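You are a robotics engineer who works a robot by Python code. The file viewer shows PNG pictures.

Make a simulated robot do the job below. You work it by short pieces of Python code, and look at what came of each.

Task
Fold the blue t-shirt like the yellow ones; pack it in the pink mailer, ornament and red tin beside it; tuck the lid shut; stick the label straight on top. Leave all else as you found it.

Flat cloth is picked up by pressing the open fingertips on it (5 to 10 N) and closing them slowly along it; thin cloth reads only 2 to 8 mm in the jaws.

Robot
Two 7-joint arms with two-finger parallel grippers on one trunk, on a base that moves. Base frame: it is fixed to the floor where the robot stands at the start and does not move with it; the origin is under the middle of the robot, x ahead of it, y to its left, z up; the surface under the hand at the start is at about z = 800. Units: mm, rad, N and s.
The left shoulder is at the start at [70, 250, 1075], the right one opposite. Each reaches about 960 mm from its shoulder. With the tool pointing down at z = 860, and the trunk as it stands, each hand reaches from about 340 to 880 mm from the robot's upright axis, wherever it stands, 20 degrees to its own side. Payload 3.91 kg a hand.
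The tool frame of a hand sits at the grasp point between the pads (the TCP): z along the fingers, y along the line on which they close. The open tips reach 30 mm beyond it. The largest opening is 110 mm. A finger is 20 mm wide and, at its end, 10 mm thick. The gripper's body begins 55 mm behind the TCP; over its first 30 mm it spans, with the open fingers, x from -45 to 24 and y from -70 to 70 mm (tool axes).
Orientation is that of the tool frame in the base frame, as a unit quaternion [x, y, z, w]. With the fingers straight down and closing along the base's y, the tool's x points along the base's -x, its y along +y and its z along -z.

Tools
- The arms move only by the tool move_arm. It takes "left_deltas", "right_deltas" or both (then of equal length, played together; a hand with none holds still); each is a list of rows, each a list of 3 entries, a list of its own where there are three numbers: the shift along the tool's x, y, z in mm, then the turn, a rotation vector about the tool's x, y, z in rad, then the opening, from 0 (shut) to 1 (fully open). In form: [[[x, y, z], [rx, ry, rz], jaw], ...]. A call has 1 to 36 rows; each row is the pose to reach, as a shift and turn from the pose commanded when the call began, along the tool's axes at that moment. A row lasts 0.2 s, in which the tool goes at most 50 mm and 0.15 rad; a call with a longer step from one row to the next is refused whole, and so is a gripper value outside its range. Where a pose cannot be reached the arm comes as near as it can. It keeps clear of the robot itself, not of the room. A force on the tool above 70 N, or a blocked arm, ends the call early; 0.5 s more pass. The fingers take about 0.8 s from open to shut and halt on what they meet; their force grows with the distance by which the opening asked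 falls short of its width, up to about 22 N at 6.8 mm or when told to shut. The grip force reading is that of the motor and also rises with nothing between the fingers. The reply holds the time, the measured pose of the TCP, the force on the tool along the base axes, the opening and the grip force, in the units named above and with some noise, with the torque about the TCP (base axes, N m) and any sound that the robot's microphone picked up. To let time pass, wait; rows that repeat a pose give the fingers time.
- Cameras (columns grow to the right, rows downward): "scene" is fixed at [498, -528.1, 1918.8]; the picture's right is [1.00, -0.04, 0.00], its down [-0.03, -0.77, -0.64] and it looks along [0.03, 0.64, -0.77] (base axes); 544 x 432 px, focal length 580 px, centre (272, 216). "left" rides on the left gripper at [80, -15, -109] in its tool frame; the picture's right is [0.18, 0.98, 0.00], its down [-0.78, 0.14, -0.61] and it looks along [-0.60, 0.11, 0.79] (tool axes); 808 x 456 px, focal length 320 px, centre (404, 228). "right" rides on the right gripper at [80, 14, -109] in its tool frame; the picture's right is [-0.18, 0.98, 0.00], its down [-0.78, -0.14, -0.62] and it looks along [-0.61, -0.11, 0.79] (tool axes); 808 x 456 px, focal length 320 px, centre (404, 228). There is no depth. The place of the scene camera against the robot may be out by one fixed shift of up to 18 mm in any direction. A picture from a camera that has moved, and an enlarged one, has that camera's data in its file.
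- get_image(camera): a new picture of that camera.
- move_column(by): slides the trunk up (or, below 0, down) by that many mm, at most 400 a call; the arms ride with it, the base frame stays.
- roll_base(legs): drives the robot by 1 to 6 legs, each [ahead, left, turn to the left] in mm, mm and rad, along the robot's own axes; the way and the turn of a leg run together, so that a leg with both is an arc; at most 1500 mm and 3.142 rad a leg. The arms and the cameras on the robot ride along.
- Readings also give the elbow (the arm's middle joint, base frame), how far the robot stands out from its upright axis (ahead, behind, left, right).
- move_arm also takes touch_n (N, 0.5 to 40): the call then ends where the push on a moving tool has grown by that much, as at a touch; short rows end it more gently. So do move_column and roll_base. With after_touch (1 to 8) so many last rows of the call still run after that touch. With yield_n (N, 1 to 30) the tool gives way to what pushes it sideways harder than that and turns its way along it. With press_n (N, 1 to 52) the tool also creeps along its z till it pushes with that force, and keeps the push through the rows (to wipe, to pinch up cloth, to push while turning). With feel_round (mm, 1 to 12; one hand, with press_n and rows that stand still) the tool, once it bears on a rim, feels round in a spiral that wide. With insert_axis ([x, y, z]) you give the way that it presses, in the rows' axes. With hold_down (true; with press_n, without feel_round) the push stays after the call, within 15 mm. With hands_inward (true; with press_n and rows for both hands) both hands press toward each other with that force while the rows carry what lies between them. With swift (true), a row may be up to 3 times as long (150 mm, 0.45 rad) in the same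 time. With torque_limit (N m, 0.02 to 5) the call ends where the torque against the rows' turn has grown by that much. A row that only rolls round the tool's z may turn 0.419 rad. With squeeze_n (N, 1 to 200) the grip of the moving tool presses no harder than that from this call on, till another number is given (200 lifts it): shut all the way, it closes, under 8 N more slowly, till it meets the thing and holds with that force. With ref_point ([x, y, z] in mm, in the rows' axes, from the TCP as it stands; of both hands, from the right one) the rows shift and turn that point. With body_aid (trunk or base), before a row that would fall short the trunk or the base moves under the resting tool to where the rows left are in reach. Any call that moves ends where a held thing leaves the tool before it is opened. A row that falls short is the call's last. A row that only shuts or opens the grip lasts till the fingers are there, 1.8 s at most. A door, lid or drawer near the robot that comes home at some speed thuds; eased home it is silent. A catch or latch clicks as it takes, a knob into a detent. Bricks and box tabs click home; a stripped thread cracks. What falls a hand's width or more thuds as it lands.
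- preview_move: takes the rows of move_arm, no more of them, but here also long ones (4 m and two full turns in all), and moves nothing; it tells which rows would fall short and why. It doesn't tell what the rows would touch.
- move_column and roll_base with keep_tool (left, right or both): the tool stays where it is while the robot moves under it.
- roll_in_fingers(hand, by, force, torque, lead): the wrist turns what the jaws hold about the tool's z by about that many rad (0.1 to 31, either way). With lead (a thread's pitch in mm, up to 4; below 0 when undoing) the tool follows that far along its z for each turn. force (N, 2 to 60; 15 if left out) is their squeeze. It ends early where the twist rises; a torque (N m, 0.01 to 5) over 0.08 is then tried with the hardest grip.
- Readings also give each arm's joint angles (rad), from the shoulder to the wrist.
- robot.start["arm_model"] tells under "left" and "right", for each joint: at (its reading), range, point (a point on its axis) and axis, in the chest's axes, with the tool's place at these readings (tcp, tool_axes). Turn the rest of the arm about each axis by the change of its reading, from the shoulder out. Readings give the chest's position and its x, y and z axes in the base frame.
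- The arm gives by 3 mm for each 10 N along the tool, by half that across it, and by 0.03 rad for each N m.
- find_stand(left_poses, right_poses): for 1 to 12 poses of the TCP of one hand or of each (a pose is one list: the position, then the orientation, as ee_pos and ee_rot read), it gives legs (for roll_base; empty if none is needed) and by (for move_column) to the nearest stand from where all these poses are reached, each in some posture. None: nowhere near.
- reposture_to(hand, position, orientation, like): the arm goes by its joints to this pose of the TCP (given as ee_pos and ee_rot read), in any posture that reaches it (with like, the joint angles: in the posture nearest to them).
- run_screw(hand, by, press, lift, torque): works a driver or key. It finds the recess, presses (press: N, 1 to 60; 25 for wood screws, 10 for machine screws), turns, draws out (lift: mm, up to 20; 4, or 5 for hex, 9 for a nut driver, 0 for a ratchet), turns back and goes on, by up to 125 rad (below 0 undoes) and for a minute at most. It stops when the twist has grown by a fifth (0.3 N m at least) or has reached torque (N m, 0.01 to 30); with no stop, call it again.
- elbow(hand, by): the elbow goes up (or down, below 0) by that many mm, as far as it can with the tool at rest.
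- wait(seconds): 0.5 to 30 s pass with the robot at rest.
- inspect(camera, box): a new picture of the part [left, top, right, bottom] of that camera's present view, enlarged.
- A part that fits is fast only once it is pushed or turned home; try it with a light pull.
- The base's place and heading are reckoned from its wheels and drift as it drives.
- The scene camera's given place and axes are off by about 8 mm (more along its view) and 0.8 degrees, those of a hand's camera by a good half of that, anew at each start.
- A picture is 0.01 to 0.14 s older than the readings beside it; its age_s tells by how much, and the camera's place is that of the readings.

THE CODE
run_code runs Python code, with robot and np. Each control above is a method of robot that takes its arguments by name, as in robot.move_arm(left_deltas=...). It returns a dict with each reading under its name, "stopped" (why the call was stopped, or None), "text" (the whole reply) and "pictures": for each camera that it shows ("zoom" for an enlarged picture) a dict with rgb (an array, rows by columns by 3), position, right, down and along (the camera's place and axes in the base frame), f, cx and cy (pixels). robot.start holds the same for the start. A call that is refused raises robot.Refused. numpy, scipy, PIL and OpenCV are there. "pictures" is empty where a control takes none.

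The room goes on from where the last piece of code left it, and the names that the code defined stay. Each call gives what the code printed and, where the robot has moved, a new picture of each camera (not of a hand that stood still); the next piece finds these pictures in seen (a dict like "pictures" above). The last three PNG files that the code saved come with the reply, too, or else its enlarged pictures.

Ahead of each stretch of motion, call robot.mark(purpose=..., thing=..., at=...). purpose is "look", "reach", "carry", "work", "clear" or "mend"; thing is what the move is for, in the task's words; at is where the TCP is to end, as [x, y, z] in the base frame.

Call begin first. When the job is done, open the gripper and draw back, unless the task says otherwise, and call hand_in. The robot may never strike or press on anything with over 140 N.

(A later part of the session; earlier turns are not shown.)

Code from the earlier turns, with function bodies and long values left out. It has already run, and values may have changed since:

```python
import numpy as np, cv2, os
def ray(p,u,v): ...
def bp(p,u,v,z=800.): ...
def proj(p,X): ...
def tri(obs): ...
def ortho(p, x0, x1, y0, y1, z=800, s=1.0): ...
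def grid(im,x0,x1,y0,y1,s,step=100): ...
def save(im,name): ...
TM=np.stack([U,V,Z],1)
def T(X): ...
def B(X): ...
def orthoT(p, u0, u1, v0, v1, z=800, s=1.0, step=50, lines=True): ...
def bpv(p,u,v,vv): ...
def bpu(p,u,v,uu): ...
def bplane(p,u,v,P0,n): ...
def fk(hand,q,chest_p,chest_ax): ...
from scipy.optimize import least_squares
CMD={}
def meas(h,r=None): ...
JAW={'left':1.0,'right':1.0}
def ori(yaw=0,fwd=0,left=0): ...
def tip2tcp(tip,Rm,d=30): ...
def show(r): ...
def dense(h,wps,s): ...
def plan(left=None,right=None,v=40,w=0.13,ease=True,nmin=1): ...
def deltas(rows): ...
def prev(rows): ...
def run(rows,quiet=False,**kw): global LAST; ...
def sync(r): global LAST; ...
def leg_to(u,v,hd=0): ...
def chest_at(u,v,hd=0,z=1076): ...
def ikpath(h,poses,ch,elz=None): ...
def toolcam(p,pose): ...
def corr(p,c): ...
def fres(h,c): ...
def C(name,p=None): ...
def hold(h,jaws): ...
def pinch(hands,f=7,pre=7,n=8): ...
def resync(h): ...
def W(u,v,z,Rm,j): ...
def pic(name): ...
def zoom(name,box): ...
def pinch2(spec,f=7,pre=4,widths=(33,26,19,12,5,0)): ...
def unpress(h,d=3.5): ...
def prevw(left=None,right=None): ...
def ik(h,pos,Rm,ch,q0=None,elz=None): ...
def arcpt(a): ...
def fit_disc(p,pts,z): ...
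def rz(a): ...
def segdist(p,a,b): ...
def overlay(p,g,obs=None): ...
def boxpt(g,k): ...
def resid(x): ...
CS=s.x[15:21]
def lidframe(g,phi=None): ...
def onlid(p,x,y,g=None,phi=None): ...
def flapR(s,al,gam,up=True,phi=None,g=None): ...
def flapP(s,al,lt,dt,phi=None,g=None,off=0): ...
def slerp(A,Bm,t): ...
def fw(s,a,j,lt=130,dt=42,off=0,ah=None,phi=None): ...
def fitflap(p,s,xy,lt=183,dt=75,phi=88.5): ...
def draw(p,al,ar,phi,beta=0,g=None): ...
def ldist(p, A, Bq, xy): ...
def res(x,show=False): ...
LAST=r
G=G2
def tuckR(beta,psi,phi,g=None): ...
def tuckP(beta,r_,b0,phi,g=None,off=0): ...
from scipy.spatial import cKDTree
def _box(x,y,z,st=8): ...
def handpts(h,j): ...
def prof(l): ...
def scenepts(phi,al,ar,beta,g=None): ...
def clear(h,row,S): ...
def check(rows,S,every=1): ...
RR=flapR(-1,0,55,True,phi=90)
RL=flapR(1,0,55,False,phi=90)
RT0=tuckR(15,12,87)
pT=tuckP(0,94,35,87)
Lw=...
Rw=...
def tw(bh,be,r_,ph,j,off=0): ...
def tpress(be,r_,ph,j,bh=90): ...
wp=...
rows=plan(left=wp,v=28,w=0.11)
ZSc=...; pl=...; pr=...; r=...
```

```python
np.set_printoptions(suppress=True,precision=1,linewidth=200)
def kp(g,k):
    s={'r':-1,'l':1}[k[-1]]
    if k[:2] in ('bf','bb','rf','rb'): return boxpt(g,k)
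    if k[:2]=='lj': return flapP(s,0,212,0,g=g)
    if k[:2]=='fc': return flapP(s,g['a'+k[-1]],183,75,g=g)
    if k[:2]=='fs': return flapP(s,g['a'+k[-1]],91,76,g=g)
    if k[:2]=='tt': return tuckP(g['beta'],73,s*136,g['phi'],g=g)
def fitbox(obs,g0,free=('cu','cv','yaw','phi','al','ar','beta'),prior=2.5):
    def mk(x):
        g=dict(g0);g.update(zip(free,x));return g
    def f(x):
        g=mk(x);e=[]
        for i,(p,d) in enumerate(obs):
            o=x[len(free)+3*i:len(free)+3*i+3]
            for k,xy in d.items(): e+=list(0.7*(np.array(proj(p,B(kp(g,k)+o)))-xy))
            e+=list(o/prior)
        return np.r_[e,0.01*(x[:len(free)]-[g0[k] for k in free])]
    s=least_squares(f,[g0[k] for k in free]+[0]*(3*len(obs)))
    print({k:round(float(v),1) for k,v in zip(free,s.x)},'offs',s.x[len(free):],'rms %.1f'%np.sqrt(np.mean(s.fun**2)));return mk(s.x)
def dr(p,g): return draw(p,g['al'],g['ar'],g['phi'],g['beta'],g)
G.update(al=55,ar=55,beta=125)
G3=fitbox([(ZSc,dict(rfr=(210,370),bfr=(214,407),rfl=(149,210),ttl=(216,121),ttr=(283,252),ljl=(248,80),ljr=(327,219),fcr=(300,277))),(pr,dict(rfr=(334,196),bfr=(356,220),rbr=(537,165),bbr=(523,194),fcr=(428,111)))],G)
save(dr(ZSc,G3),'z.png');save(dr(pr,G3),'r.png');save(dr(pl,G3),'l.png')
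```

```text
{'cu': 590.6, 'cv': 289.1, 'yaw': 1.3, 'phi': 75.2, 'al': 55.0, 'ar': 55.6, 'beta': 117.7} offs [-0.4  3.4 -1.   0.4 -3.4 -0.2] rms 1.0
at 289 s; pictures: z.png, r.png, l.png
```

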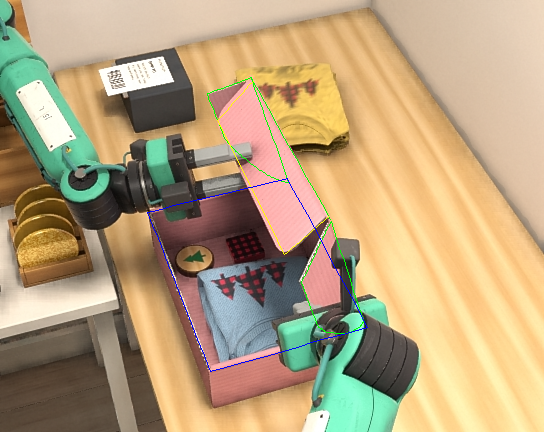

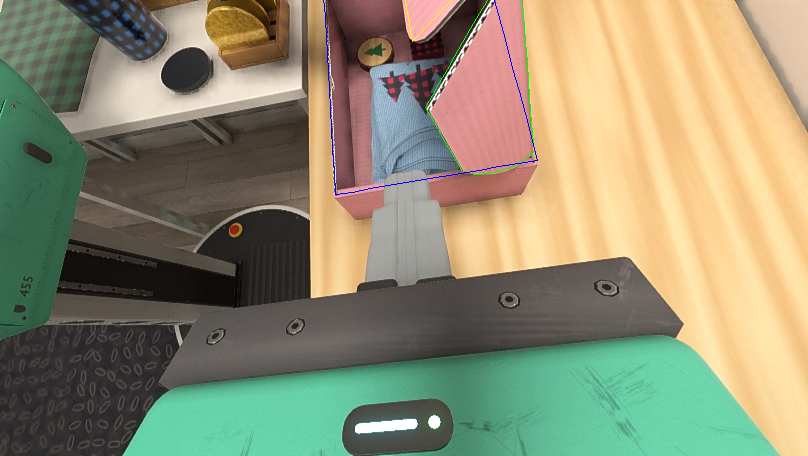

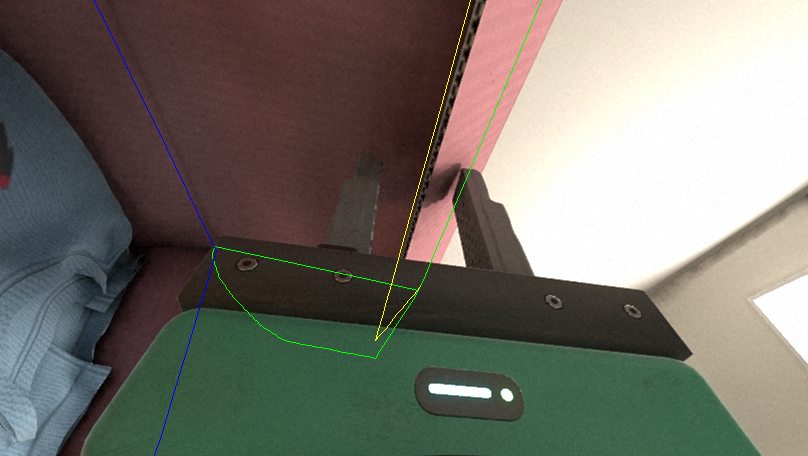

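```python
G=G3
RLp=rz(25)@RL   # left pusher, turned a little toward the front
print(T(RLp[:,2]),T(RLp[:,0]))
RLp=TM@rz(25)@TM.T@RL;print(T(RLp[:,2]),T(RLp[:,0]))
R0_=CMD['left'][1]
pLp=flapP(1,90,175,42,off=62)+[0,3,-8];print(pLp)
Lw=[W(596,328,1074,R0_,0.42),W(560,345,1096,slerp(R0_,RLp,0.08),0.5),W(540,425,1085,slerp(R0_,RLp,0.5),0.25),W(565,497,1055,slerp(R0_,RLp,0.88),0.0),W(*pLp,RLp,0.0)]
rows=plan(left=Lw,v=32)
np.set_printoptions(suppress=True,precision=0,linewidth=200)
check(rows,scenepts(75,55,55,62));prev(rows)
```

```text
[ 0.4 -0.7 -0.6] [-0.3  0.5 -0.8]
[ 0.4 -0.7 -0.6] [-0.3  0.5 -0.8]
[ 608.8  502.7 1035.5]
left 0 [ 605.  326. 1054.] {'fing': (14, 'tuck'), 'body': (53, 'tuck'), 'cam': (81, 'fl')}
left 1 [ 596.  328. 1074.] {'fing': (1, 'tuck'), 'body': (59, 'tuck'), 'cam': (83, 'tuck')}
left 2 [ 572.  337. 1091.] {'fing': (11, 'tuck'), 'body': (79, 'tuck'), 'cam': (100, 'tuck')}
left 3 [ 557.  351. 1095.] {'fing': (19, 'tuck'), 'body': (91, 'tuck'), 'cam': (115, 'tuck')}
left 4 [ 552.  366. 1093.] {'fing': (17, 'tuck'), 'body': (93, 'tuck'), 'cam': (121, 'tuck')}
left 5 [ 548.  380. 1091.] {'fing': (16, 'tuck'), 'body': (93, 'tuck'), 'cam': (126, 'tuck')}
left 6 [ 545.  394. 1089.] {'fing': (15, 'tuck'), 'body': (94, 'tuck'), 'cam': (130, 'tuck')}
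left 7 [ 542.  408. 1087.] {'fing': (14, 'tuck'), 'body': (97, 'tuck'), 'cam': (135, 'tuck')}
left 8 [ 540.  422. 1085.] {'fing': (17, 'tuck'), 'body': (100, 'tuck'), 'cam': (141, 'tuck')}
left 9 [ 540.  438. 1083.] {'fing': (22, 'tuck'), 'body': (103, 'tuck'), 'cam': (150, 'tuck')}
left 10 [ 542.  455. 1078.] {'fing': (34, 'tuck'), 'body': (105, 'tuck'), 'cam': (156, 'fl')}
left 11 [ 547.  471. 1072.] {'fing': (41, 'fl'), 'body': (107, 'tuck'), 'cam': (156, 'fl')}
left 12 [ 553.  485. 1065.] {'fing': (36, 'fl'), 'body': (109, 'tuck'), 'cam': (156, 'fl')}
left 13 [ 562.  495. 1057.] {'fing': (30, 'fl'), 'body': (111, 'tuck'), 'cam': (155, 'fl')}
left 14 [ 580.  500. 1047.] {'fing': (20, 'fl'), 'body': (104, 'fl'), 'cam': (147, 'fl')}
left 15 [ 599.  502. 1039.] {'fing': (14, 'fl'), 'body': (94, 'fl'), 'cam': (138, 'fl')}
left 16 [ 609.  503. 1035.] {'fing': (18, 'fl'), 'body': (89, 'fl'), 'cam': (134, 'fl')}
preview 17 rows: left hand would fall short: row 4, 5 (row 4: joint 4 at its end (1 is at the shoulder); short by 5.0 mm and 0.017 rad; another posture of the arm reaches the last pose; with body_aid the robot looks for a place from which the rows are in reach)
at 289 s; pictures: scene
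```

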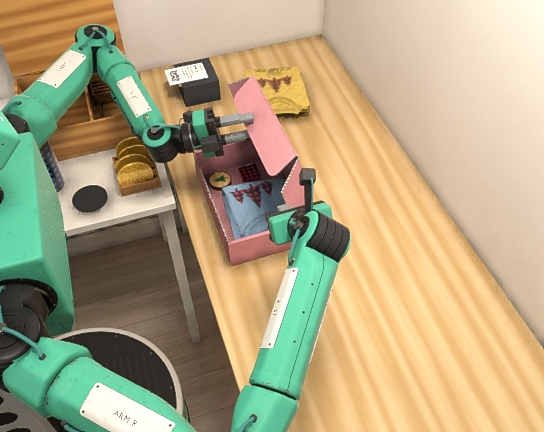

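```python
Lw=[W(597,330,1073,slerp(R0_,RLp,0.06),0.42),W(562,352,1096,slerp(R0_,RLp,0.25),0.5),W(540,430,1085,slerp(R0_,RLp,0.6),0.25),W(565,498,1055,slerp(R0_,RLp,0.9),0.0),W(*pLp,RLp,0.0)]
rows=plan(left=Lw,v=32)
check(rows,scenepts(75,55,55,62),every=2)
if prev(rows):
    robot.mark(purpose='reach',thing='left side flap of the pink mailer lid',at=B(Lw[-1][0]).tolist())
    r=run(rows);print(r['left_ft_torque'])
    pl=pic('left');pr=pic('right')
    ZS=zoom('scene',[165,30,365,280]);ZSc=corr(ZS,CS);G['beta']=62
    save(dr(pl,G),'l.png');save(dr(ZSc,G),'z.png')
```

```text
left 0 [ 605.  326. 1054.] {'fing': (15, 'tuck'), 'body': (52, 'tuck'), 'cam': (81, 'fl')}
left 2 [ 582.  337. 1087.] {'fing': (6, 'tuck'), 'body': (65, 'tuck'), 'cam': (88, 'tuck')}
left 4 [ 559.  357. 1095.] {'fing': (12, 'tuck'), 'body': (82, 'tuck'), 'cam': (108, 'tuck')}
left 6 [ 548.  388. 1090.] {'fing': (8, 'tuck'), 'body': (85, 'tuck'), 'cam': (121, 'tuck')}
left 8 [ 541.  425. 1086.] {'fing': (15, 'tuck'), 'body': (97, 'tuck'), 'cam': (141, 'tuck')}
left 10 [ 543.  463. 1076.] {'fing': (42, 'tuck'), 'body': (106, 'tuck'), 'cam': (156, 'fl')}
left 12 [ 561.  495. 1058.] {'fing': (32, 'fl'), 'body': (112, 'tuck'), 'cam': (156, 'fl')}
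left 14 [ 599.  503. 1039.] {'fing': (14, 'fl'), 'body': (94, 'fl'), 'cam': (139, 'fl')}
left 15 [ 609.  503. 1035.] {'fing': (18, 'fl'), 'body': (89, 'fl'), 'cam': (134, 'fl')}
preview 16 rows: every row is in reach
t 292.6 stopped: None
  left tcp [ 598.  525. 1051.] tip [ 609.  503. 1034.] z [ 36. -73. -58.] x [-25.  52. -82.] F [ 0. -0.  0.] w 0.0 gf 3.8 elb [ 171.  768. 1098.]
  right tcp [ 582.   24. 1072.] tip [ 581.   48. 1055.] z [ -2.  82. -57.] x [-1. 57. 82.] F [-0. -0. -0.] w 0.0 gf 0.2 elb [ 342. -409. 1079.]
   ["left joints allow a turn about the tool's z of: [2.094, -4.014]"]
[0.08, 0.01, -0.03]
at 293 s; pictures: scene, left, l.png, z.png
```

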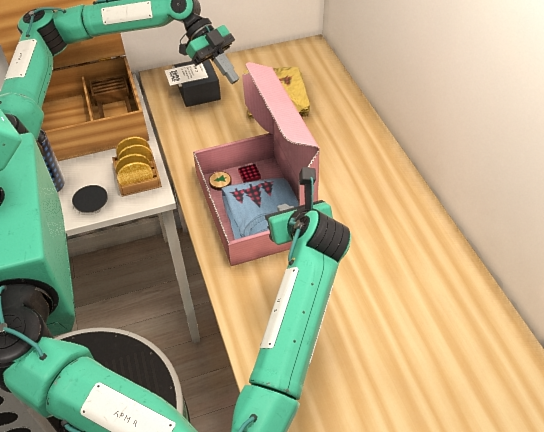

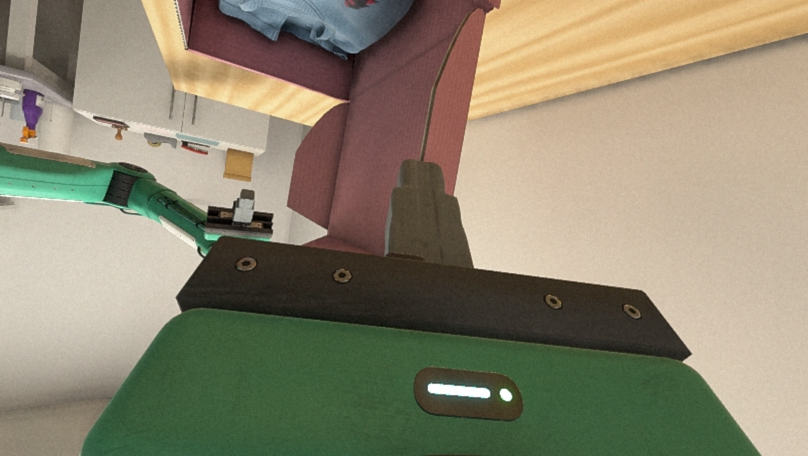

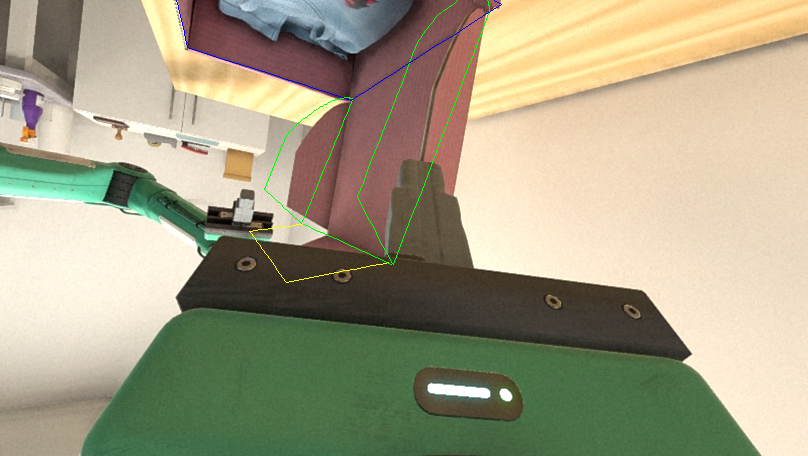

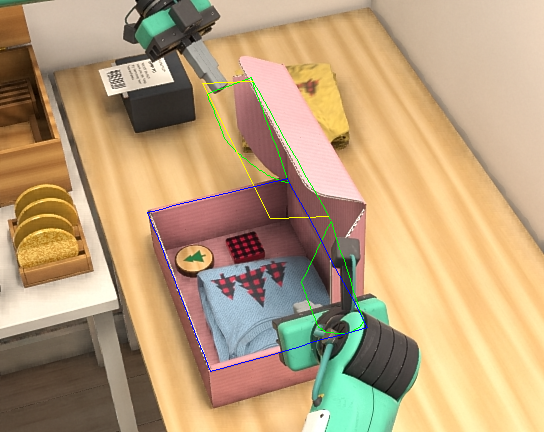

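```python
np.set_printoptions(suppress=True,precision=1,linewidth=200)
G4=fitbox([(ZSc,dict(rfr=(210,370),bfr=(214,407),rfl=(149,210),ttl=(243,57),ttr=(318,193),ljl=(284,67),ljr=(365,204))),
           (pl,dict(rfr=(186,48),rbr=(350,101),fcr=(288,206),ljr=(328,231)))],dict(G,phi=86))
save(dr(ZSc,G4),'z.png');save(dr(pr,G4),'r.png');save(dr(pl,G4),'l.png')
```

```text
{'cu': 591.7, 'cv': 288.8, 'yaw': 0.9, 'phi': 87.8, 'al': 55.0, 'ar': 52.3, 'beta': 58.1} offs [ 0.9  0.9 -0.2 -0.9 -0.9  1.5] rms 0.8
at 293 s; pictures: z.png, r.png, l.png
```

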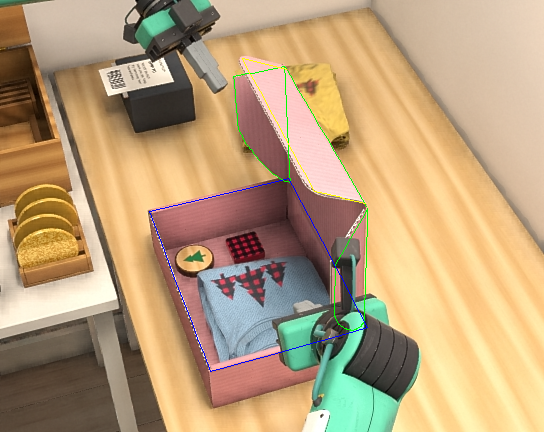

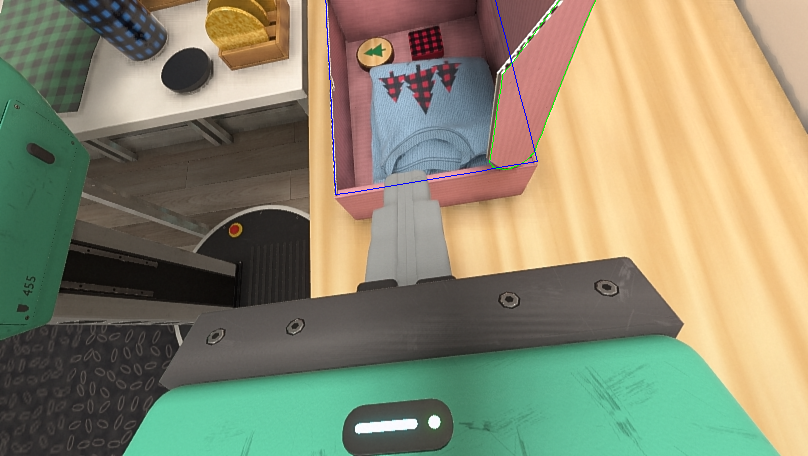

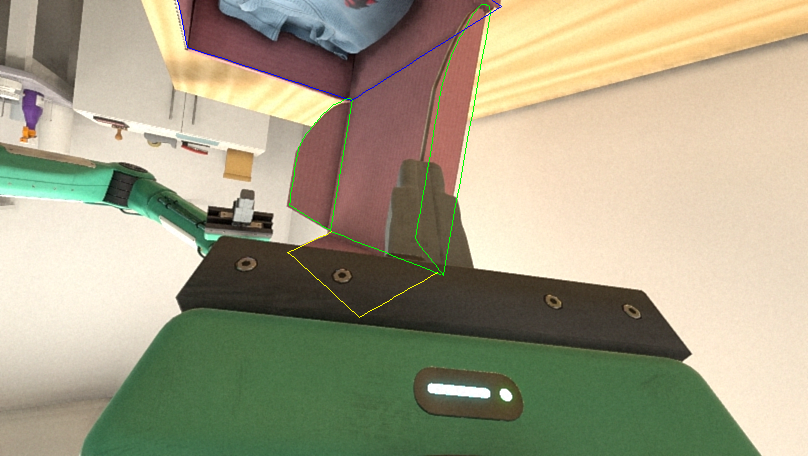

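```python
G=dict(G4,cu=591.2,cv=289,yaw=1.1,phi=87.2)
RRp=rz(-25)@RR
OFFH={'left':np.array([-1,2.5,2]),'right':np.array([0,-3,0])}
def corner_at(h,P,m,Rm,j=0.0,c=9):
    A=TM.T@Rm;C=np.array([[x,y,30] for x in (c,-c) for y in (c,-c)])@A.T
    k=np.argmin(C@m);return (P+OFFH[h]-C[k],Rm,j)
def push(s,a,ph,lt=172,dt=42,off=1.5):
    P=flapP(s,a,lt,dt,phi=ph,off=off);m=flapP(s,92,lt,dt,phi=ph,off=1)-flapP(s,92,lt,dt,phi=ph)
    return corner_at('left' if s>0 else 'right',P,m,RLp if s>0 else RRp)
def seq1(s): return [push(s,90,87,dt=46,off=62),push(s,90,87,dt=37,off=32),push(s,75,87),push(s,93,85)]
def seq2(s,phs): return [push(s,95,ph) for ph in phs]
np.set_printoptions(suppress=True,precision=0,linewidth=200)
rows=plan(left=seq1(1)+seq2(1,(77,68,58)),right=seq1(-1)+seq2(-1,(77,68,58)),v=22)
check({h:x[:7] for h,x in rows.items()},scenepts(87,55,55,58));prev(rows)
for ph in (58,40,23): print(ph,[clear(h,push(s,95,ph),scenepts(ph,95,95,58)) for h,s in (('left',1),('right',-1))])
ch=(np.array(LAST['chest position']),LAST['chest axes'])
ikpath('left',[push(1,95,23)[:2]]+[(tip2tcp(t,Rm),Rm) for t,Rm in (([465,300,945],ori(-90,40,-25)),([485,295,905],ori(-90,40,-25)),([485,295,905],ori(-90,50,-30)),([505,295,890],ori(-90,20,-15)))],ch)
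ikpath('right',[push(-1,95,23)[:2]]+[(tip2tcp(t,Rm),Rm) for t,Rm in (([713,280,868],ori(-90,0,20)),([713,280,868],ori(-90,10,25)))],ch)
```

```text
left 0 [ 612.  504. 1037.] {'fing': (22, 'fl'), 'body': (92, 'fl'), 'cam': (147, 'fl')}
left 1 [ 617.  507. 1039.] {'fing': (21, 'fl'), 'body': (94, 'fl'), 'cam': (147, 'fl')}
left 2 [ 626.  509. 1043.] {'fing': (20, 'fl'), 'body': (95, 'fl'), 'cam': (146, 'fl')}
left 3 [ 636.  511. 1047.] {'fing': (21, 'fl'), 'body': (94, 'fl'), 'cam': (143, 'fl')}
left 4 [ 648.  510. 1049.] {'fing': (25, 'fl'), 'body': (91, 'fl'), 'cam': (138, 'fl')}
left 5 [ 654.  490. 1049.] {'fing': (12, 'fl'), 'body': (74, 'fl'), 'cam': (117, 'fl')}
left 6 [ 654.  469. 1049.] {'fing': (1, 'fl'), 'body': (59, 'fl'), 'cam': (99, 'fl')}
right 0 [ 589.   48. 1055.] {'fing': (56, 'fr'), 'body': (123, 'fr'), 'cam': (155, 'fr')}
right 1 [ 602.   49. 1053.] {'fing': (50, 'fr'), 'body': (124, 'fr'), 'cam': (156, 'fr')}
right 2 [ 620.   52. 1051.] {'fing': (43, 'fr'), 'body': (119, 'fr'), 'cam': (151, 'fr')}
right 3 [ 641.   58. 1048.] {'fing': (32, 'fr'), 'body': (106, 'fr'), 'cam': (139, 'fr')}
right 4 [ 657.   72. 1047.] {'fing': (24, 'fr'), 'body': (88, 'fr'), 'cam': (124, 'fr')}
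right 5 [ 663.   91. 1047.] {'fing': (12, 'fr'), 'body': (72, 'fr'), 'cam': (110, 'fr')}
right 6 [ 662.  111. 1047.] {'fing': (1, 'fr'), 'body': (58, 'fr'), 'cam': (96, 'tuck')}
preview 13 rows: every row is in reach
58 [{'fing': (4, 'fl'), 'body': (42, 'tuck'), 'cam': (116, 'tuck')}, {'fing': (4, 'fr'), 'body': (47, 'tuck'), 'cam': (89, 'tuck')}]
40 [{'fing': (3, 'fl'), 'body': (50, 'tuck'), 'cam': (111, 'tuck')}, {'fing': (4, 'fr'), 'body': (49, 'tuck'), 'cam': (84, 'fr')}]
23 [{'fing': (3, 'fl'), 'body': (49, 'fl'), 'cam': (111, 'tuck')}, {'fing': (4, 'fr'), 'body': (54, 'fr'), 'cam': (82, 'fr')}]
left [516. 467. 925.] err 0.0 q [1.67, 1.5, -1.76, 2.06, 2.23, -0.74, -0.89] elb [ 109.  786. 1069.] wr [ 432.  607. 1040.]
left [446. 310. 966.] err 21.0 q [1.59, 1.09, -1.43, 2.51, 1.1, -1.22, 0.09] elb [ 263.  734. 1076.] wr [ 334.  372. 1114.]
left [466. 305. 926.] err 7.2 q [1.39, 1.07, -1.39, 2.51, 0.87, -1.22, 0.11] elb [ 268.  729. 1034.] wr [ 338.  367. 1066.]
left [462. 305. 922.] err 29.3 q [0.95, 1.01, -1.01, 2.51, 0.65, -1.27, 0.06] elb [252. 717. 945.] wr [ 336.  369. 1039.]
left [495. 302. 917.] err 0.0 q [1.15, 0.87, -1.01, 2.29, 1.24, -1.59, -0.24] elb [314. 682. 969.] wr [ 415.  349. 1095.]
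right [524. 108. 923.] err 0.0 q [1.17, 0.79, -1.22, 2.18, -1.95, 0.83, 0.22] elb [ 338. -381.  967.] wr [ 446.  -34. 1038.]
right [713. 270. 896.] err 0.0 q [1.44, -0.05, -1.27, 0.9, -1.65, 1.45, -0.66] elb [ 458.  -72. 1028.] wr [ 698.  205. 1080.]
right [708. 268. 895.] err 0.0 q [1.39, 0.06, -1.27, 1.14, -1.78, 1.29, -0.5] elb [ 457. -116. 1009.] wr [ 660.  188. 1070.]
at 293 s; pictures: scene
```

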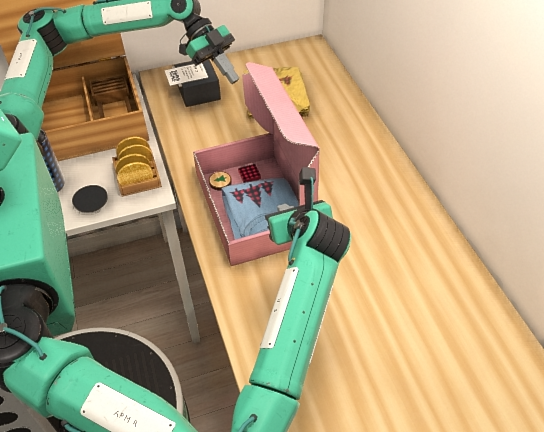

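```python
rows=plan(left=seq1(1)+seq2(1,(77,68,58,50)),right=seq1(-1)+seq2(-1,(77,68,58,50)),v=16)
if prev(rows):
    robot.mark(purpose='work',thing='side flaps and lid of the pink mailer',at=B(rows['right'][-1][0]).tolist())
    r=run(rows)
    pl=pic('left');pr=pic('right')
    ZS=zoom('scene',[165,30,365,280]);ZSc=corr(ZS,CS);g=dict(G,phi=50,al=95,ar=95)
    save(dr(pl,g),'l.png');save(dr(pr,g),'r.png');save(dr(ZSc,g),'z.png')
```

```text
preview 18 rows: every row is in reach
t 296.5 stopped: None
  left tcp [ 548.  468. 1001.] tip [559. 446. 984.] z [ 36. -74. -57.] x [-25.  51. -82.] F [1. 1. 1.] w 0.0 gf 3.5 elb [ 143.  776. 1085.]
  right tcp [556. 109. 998.] tip [565. 131. 980.] z [ 33.  75. -57.] x [23. 53. 82.] F [ 1. -1.  1.] w 0.0 gf 0.0 elb [ 358. -391. 1105.]
   ["left joints allow a turn about the tool's z of: [2.269, -3.84]", "right joints allow a turn about the tool's z of: [2.793, -3.142]"]
at 297 s; pictures: scene, right, left, l.png, r.png, z.png
```

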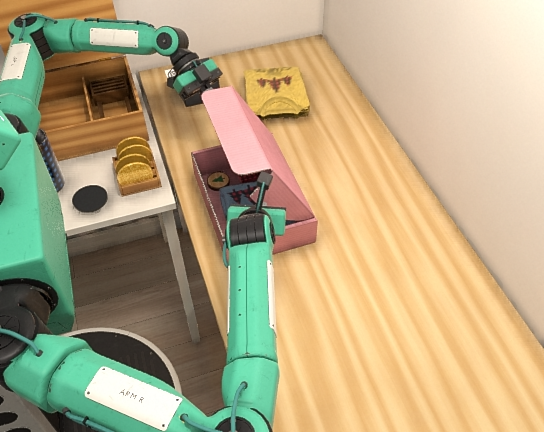

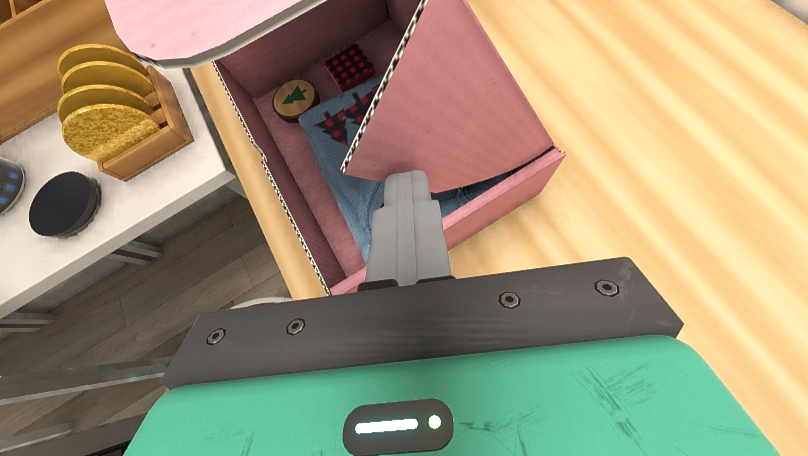

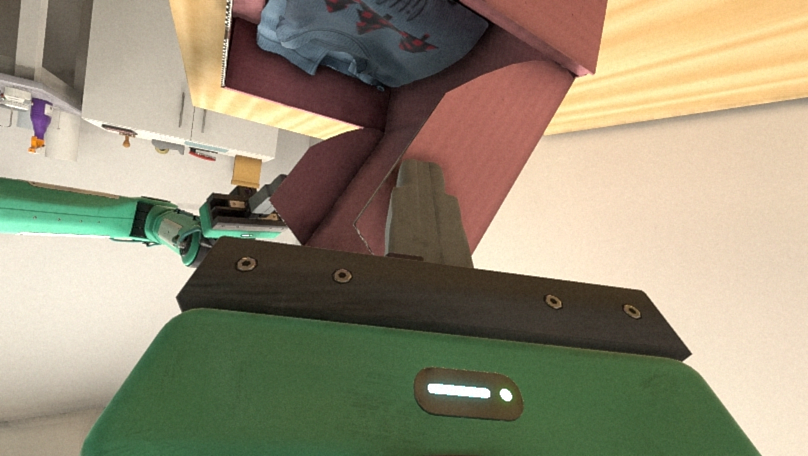

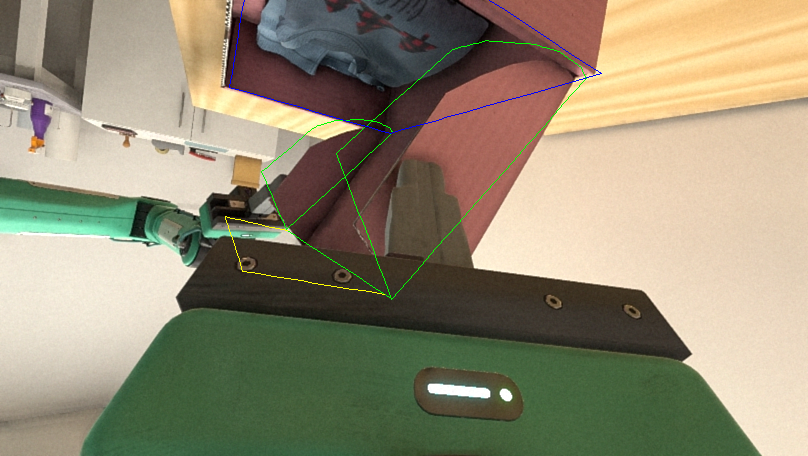

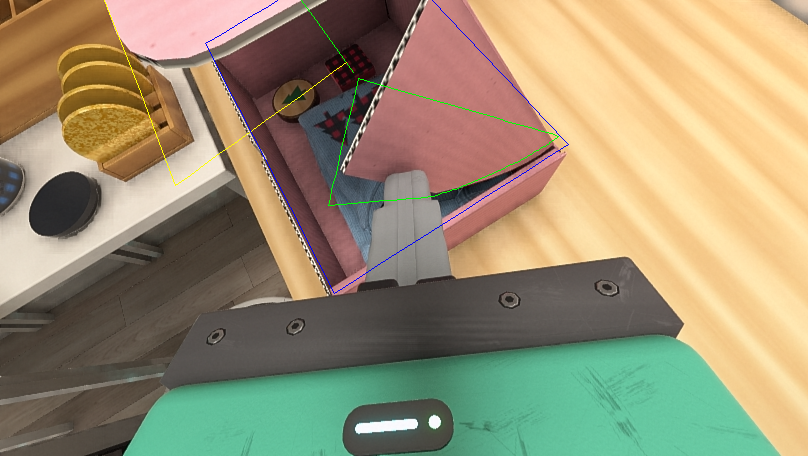

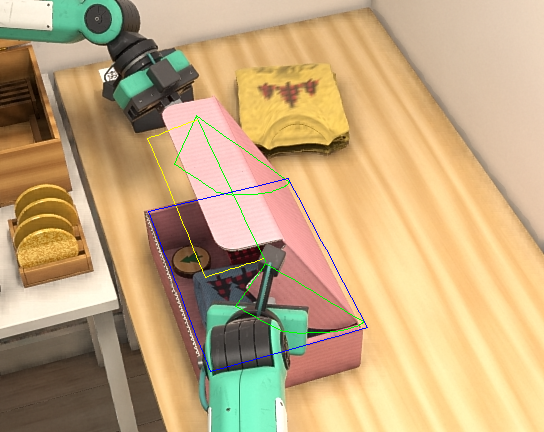

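```python
np.set_printoptions(suppress=True,precision=1,linewidth=200)
G5=fitbox([(ZSc,dict(rfl=(145,213),rbr=(363,327),bbr=(360,366),ttl=(162,109),ljl=(216,98),ljr=(284,240))),
           (pl,dict(rfr=(222,85),rbr=(384,130),rbl=(595,74),fcr=(272,198),ljr=(302,245),fcl=(355,224),fsl=(447,92))),
           (pr,dict(fcr=(343,172),rbr=(565,153),rfl=(212,62)))],dict(G,phi=60,al=93,ar=93))
O,l,b,n=lidframe(G5)
for h in ('left','right'):
    p,Rm=meas(h);A=TM.T@Rm;C=T(p)+np.array([[x,y,30] for x in (10,-10) for y in (10,-10)])@A.T-O-OFFH[h]
    print(h,'corners l,n,b\n',np.c_[C@l,C@n,C@b])
r=robot.wait(seconds=0.6);LAST=r;print(T(r['left_force']),T(r['right_force']),r['left_ft_torque'],r['right_ft_torque'])
save(zoom('right',[300,90,580,250])['rgb'],'r.png');save(zoom('left',[320,40,620,260])['rgb'],'l.png');save(dr(ZSc,G5),'z.png')
```

```text
{'cu': 585.9, 'cv': 286.8, 'yaw': 1.1, 'phi': 60.9, 'al': 93.9, 'ar': 97.7, 'beta': 55.2} offs [-1.   2.4  1.1 -0.7  0.7  1.2  1.7 -3.  -9.7] rms 1.4
left corners l,n,b
 [[138.1  66.2 166.8]
 [146.9  82.  158.3]
 [150.1  53.9 156.5]
 [158.9  69.7 147.9]]
right corners l,n,b
 [[ 149.    54.8 -151.3]
 [ 157.8   70.7 -142.9]
 [ 137.    66.9 -161.7]
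 [ 145.8   82.8 -153.4]]
[0.7 1.3 0.7] [ 0.3 -1.4  0.6] [0.03, -0.02, -0.05] [0.08, 0.02, -0.01]
at 297 s; pictures: scene, r.png, l.png, z.png
```

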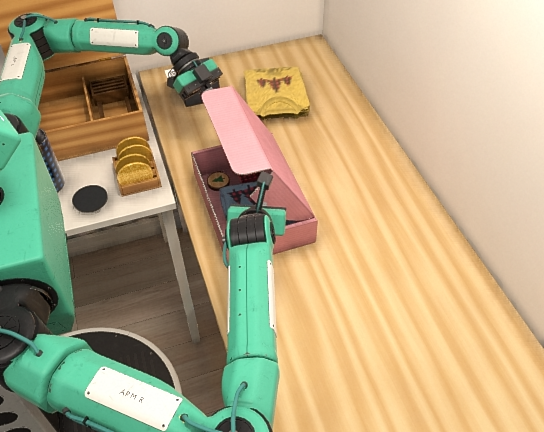

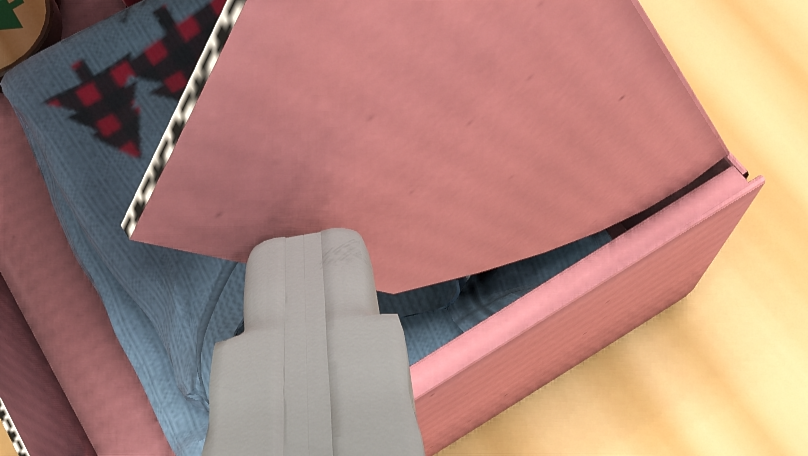

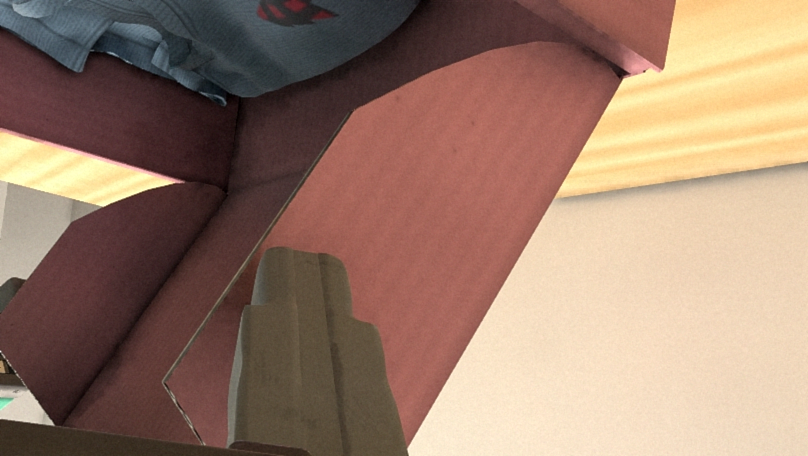

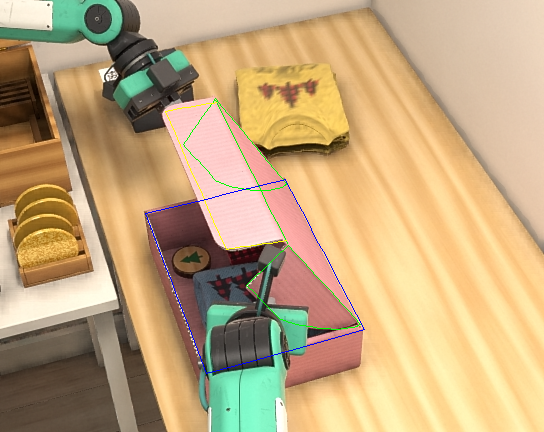

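```python
G5=fitbox([(ZSc,dict(rfl=(145,213),rbr=(363,327),bbr=(360,366),ttl=(162,109),ljl=(216,98),ljr=(284,240))),
           (pl,dict(rfr=(222,85),rbr=(384,130),rbl=(595,74),fcr=(272,198),ljr=(302,245),fcl=(355,224),fsl=(447,92))),
           (pr,dict(fcr=(344.4,171.8),fsr=(435,192),rbr=(565,151.7),bbr=(539,192)))],dict(G,phi=60,al=93,ar=93))
save(dr(pr,G5),'r.png');save(dr(pl,G5),'l.png')
# where the fingertip appears against the flap, by the right camera
def onflap(p,s,xy,g):
    a=g['al' if s>0 else 'ar'];P0=flapP(s,a,0,0,g=g);e1=flapP(s,a,1,0,g=g)-P0;e2=flapP(s,a,0,1,g=g)-P0;m=np.cross(e1,e2)
    c=T(p['position']);d=T(p['along']+(xy[0]-p['cx'])/p['f']*p['right']+(xy[1]-p['cy'])/p['f']*p['down']);X=c+d*((P0-c)@m)/(d@m);return np.array([(X-P0)@e1,(X-P0)@e2])
print('right: tip corner',onflap(pr,-1,(389,173),G5),'flap corner',onflap(pr,-1,(344.4,171.8),G5),'fs',onflap(pr,-1,(435,192),G5))
print('left: tip corner',onflap(pl,1,(403,161),G5),'flap corner',onflap(pl,1,(355,224),G5),'fs',onflap(pl,1,(447,92),G5))
for h,p in (('left',pl),('right',pr)):
    q,Rm=meas(h);print(h,[np.round(proj(p,q+Rm@np.array([x,y,30]))) for x in (10,-10) for y in (10,-10)])
```

```text
{'cu': 586.3, 'cv': 287.9, 'yaw': 0.7, 'phi': 61.0, 'al': 95.5, 'ar': 92.4, 'beta': 56.0} offs [-1.4  1.7  0.9 -1.  -0.3  0.8  2.4 -1.4 -3.8] rms 0.9
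right: tip corner [147.2  70.5] flap corner [175.9  75.5] fs [83.4 77.9]
left: tip corner [141.6  73.9] flap corner [185.   75.8] fs [92.1 75.8]
left [array([441., 165.]), array([400., 159.]), array([432., 200.]), array([394., 194.])]
right [array([420., 167.]), array([379., 174.]), array([426., 201.]), array([388., 207.])]
at 297 s; pictures: r.png, l.png
```

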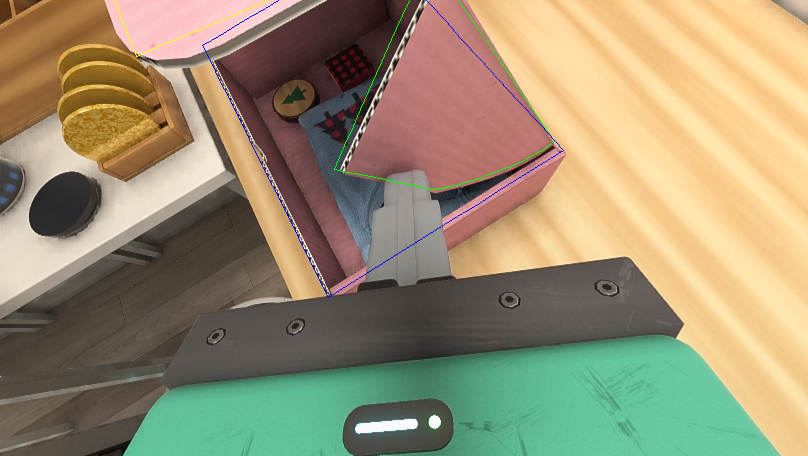

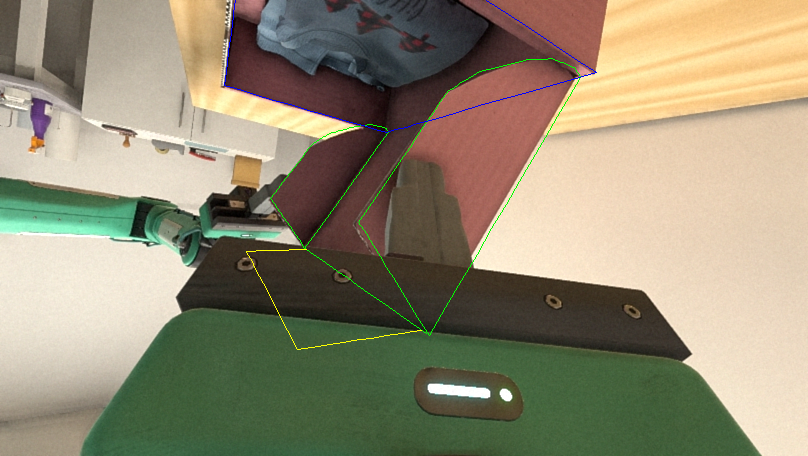

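```python
G=dict(G5)
def tolid(P,phi):
    O,l,b,n=lidframe(G,phi);return np.array([(P-O)@l,(P-O)@n,(P-O)@b])
def fromlid(q,phi):
    O,l,b,n=lidframe(G,phi);return O+q[0]*l+q[1]*n+q[2]*b
def contact(Rm,j,side,m,soft=0.7):
    """offset from TCP of the fingertip point that leads along -m; side: which finger (+1,-1, 0 both)"""
    w=55*j;ys=[k*(w+e) for k in ((side,) if side else (1,-1)) for e in (0.5,9)]
    C=np.array([[x,y,30] for x in (9,-9) for y in ys])@(TM.T@Rm).T;d=C@m;wt=np.exp(-(d-d.min())/soft);c=wt@C/wt.sum()
    return c+m*(d.min()-c@m)
bh=lidframe(G)[2]
qL=tolid(T(CMD['left'][0])+contact(CMD['left'][1],0,0,bh),61);qR=tolid(T(CMD['right'][0])+contact(CMD['right'][1],0,-1,-bh),61);print(qL,qR)
ZH=np.array([-0.25,0.86,-0.44]);ZH/=np.linalg.norm(ZH)
def Rstr(phi):
    n=lidframe(G,phi)[3];y=-(n-(n@ZH)*ZH);y/=np.linalg.norm(y);return TM@np.c_[np.cross(y,ZH),y,ZH]
RR0=CMD['right'][1];RL0=CMD['left'][1]
def Lrow(phi,q): return (fromlid(q,phi)-contact(RL0,0,0,bh),RL0,0.0)
def Rrow(phi,q,Rm,j): return (fromlid(q,phi)-contact(Rm,j,-1,-bh),Rm,j)
N=11;rowsL=[];rowsR=[]
for i in range(1,N+1):
    s=i/N;e=s*s*(3-2*s);ph=61+10*min(1,1.5*e)
    rowsL.append(Lrow(ph,qL));rowsR.append(Rrow(ph,qR+[0,-6*e,0],slerp(RR0,Rstr(71),0.45*e),0.72*e))
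rows={'left':rowsL,'right':rowsR}
for k in (3,6,8,10):
    p,Rm,j=rowsR[k];print(k,'rear finger',tolid(p+contact(Rm,j,1,-bh),71 if k>4 else 65),'pad n',tolid(p+contact(Rm,j,1,-lidframe(G,71)[3]),71)[1])
if prev(rows):
    robot.mark(purpose='mend',thing='lid of the pink mailer',at=B(rowsR[-1][0]).tolist())
    r=run(rows,squeeze_n=200)
    pl=pic('left');pr=pic('right')
    ZS=zoom('scene',[165,30,365,280]);ZSc=corr(ZS,CS);g=dict(G,phi=71)
    save(dr(pl,g),'l.png');save(dr(pr,g),'r.png');save(dr(ZSc,g),'z.png')
```

```text
[161.2  70.5 149.2] [ 157.9   68.8 -148.2]
3 rear finger [ 145.7   36.7 -158.7] pad n 59.54857264719035
6 rear finger [ 139.7    3.4 -159.7] pad n 10.201048607032343
8 rear finger [ 136.   -15.  -156.6] pad n -8.093246042418205
10 rear finger [ 134.6  -22.5 -154.6] pad n -15.38138516467785
preview 11 rows: every row is in reach
t 299.9 stopped: None
  left tcp [ 568.9  468.1 1023.2] tip [ 579.8  446.  1006.1] z [ 36. -74. -57.] x [-25.  51. -82.] F [0.4 1.  0.1] w 0.0 gf 4.0 elb [ 163.4  770.8 1092. ]
  right tcp [ 629.   105.6 1022.4] tip [ 631.5  131.4 1007.3] z [  8.  86. -50.] x [-2. 51. 86.] F [-0.4 -1.9 -0.3] w 80.0 gf 0.1 elb [ 386.2 -359.2 1053.2]
   ["left joints allow a turn about the tool's z of: [2.269, -3.84]", "right joints allow a turn about the tool's z of: [4.887, -2.269]"]
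at 300 s; pictures: scene, right, left, l.png, r.png, z.png
```

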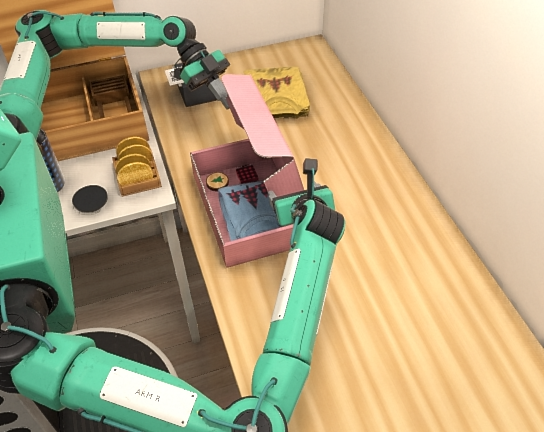

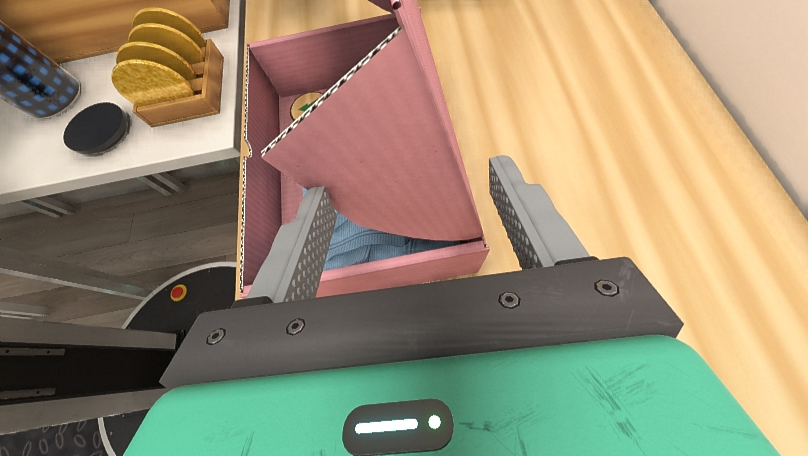

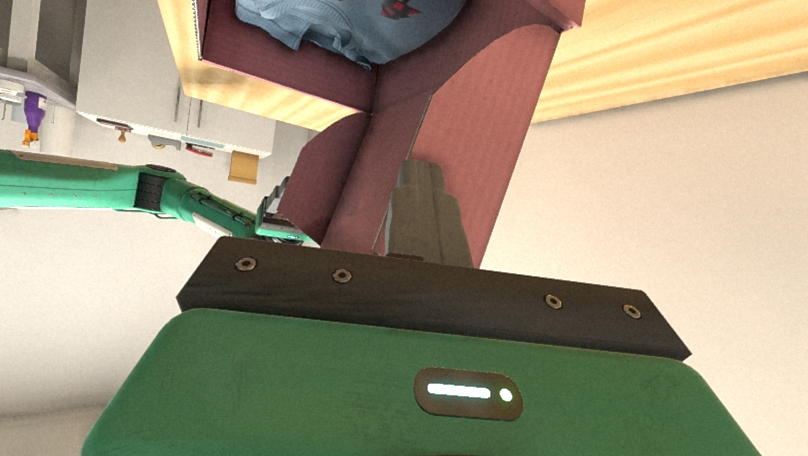

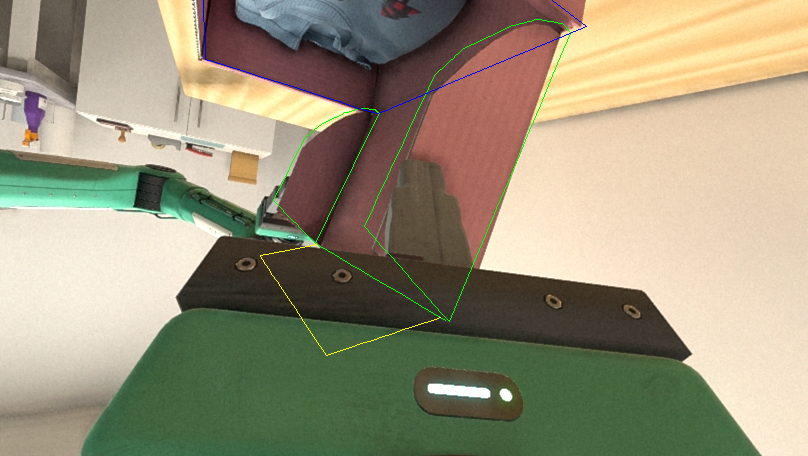

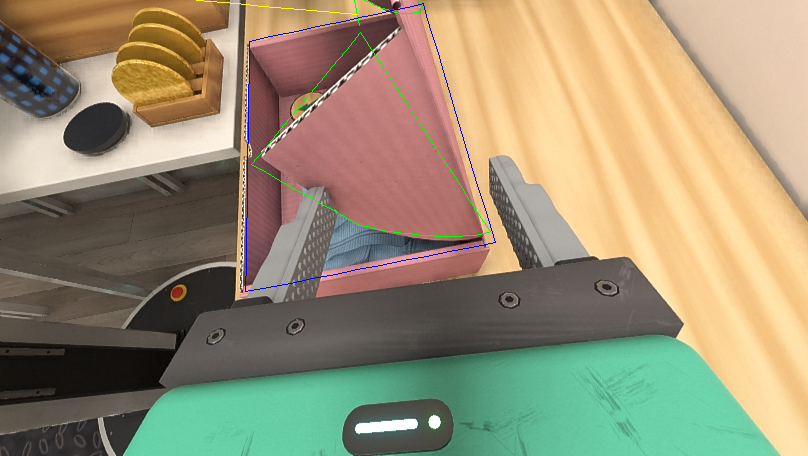

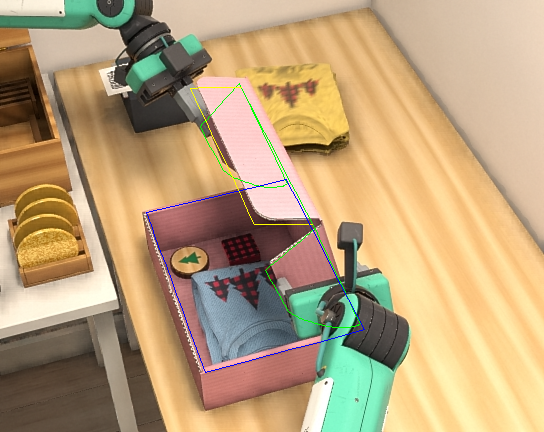

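```python
G6=fitbox([(ZSc,dict(rfl=(143,213),rfr=(202,373),bfr=(206,410),ttl=(200,77),ljl=(247,78),ljr=(321,222),fcr=(267,265))),
           (pl,dict(rfr=(197,58),rbr=(371,112),rbl=(583,27),fcr=(279,207),ljr=(321,246),fcl=(373,249),fsl=(431,95))),
           (pr,dict(fcr=(263,155),rbr=(489,246),rfl=(245,46),rfr=(240,293),ljr=(402,26)))],dict(G,phi=73))
G=dict(G6);PH=G['phi'];bh=lidframe(G)[2]
save(dr(pr,G),'r.png');save(dr(pl,G),'l.png')
p,Rm=CMD['right'];p=T(p);j=JAW['right']
print('front',tolid(p+contact(Rm,j,-1,-bh),PH),'rear pad',tolid(p+contact(Rm,j,1,-lidframe(G)[3]),PH))
print('left',tolid(T(CMD['left'][0])+contact(RL0,0,0,bh),PH))
```

```text
{'cu': 581.3, 'cv': 287.7, 'yaw': 0.4, 'phi': 75.7, 'al': 97.3, 'ar': 92.4, 'beta': 53.6} offs [-0.8  0.6 -0.5 -0.3  0.5  1.4  1.1 -1.1 -4.4] rms 0.9
front [ 150.8   69.8 -148. ] rear pad [ 120.   -11.2 -163. ]
left [153.8  79.4 149.3]
at 300 s; pictures: r.png, l.png
```

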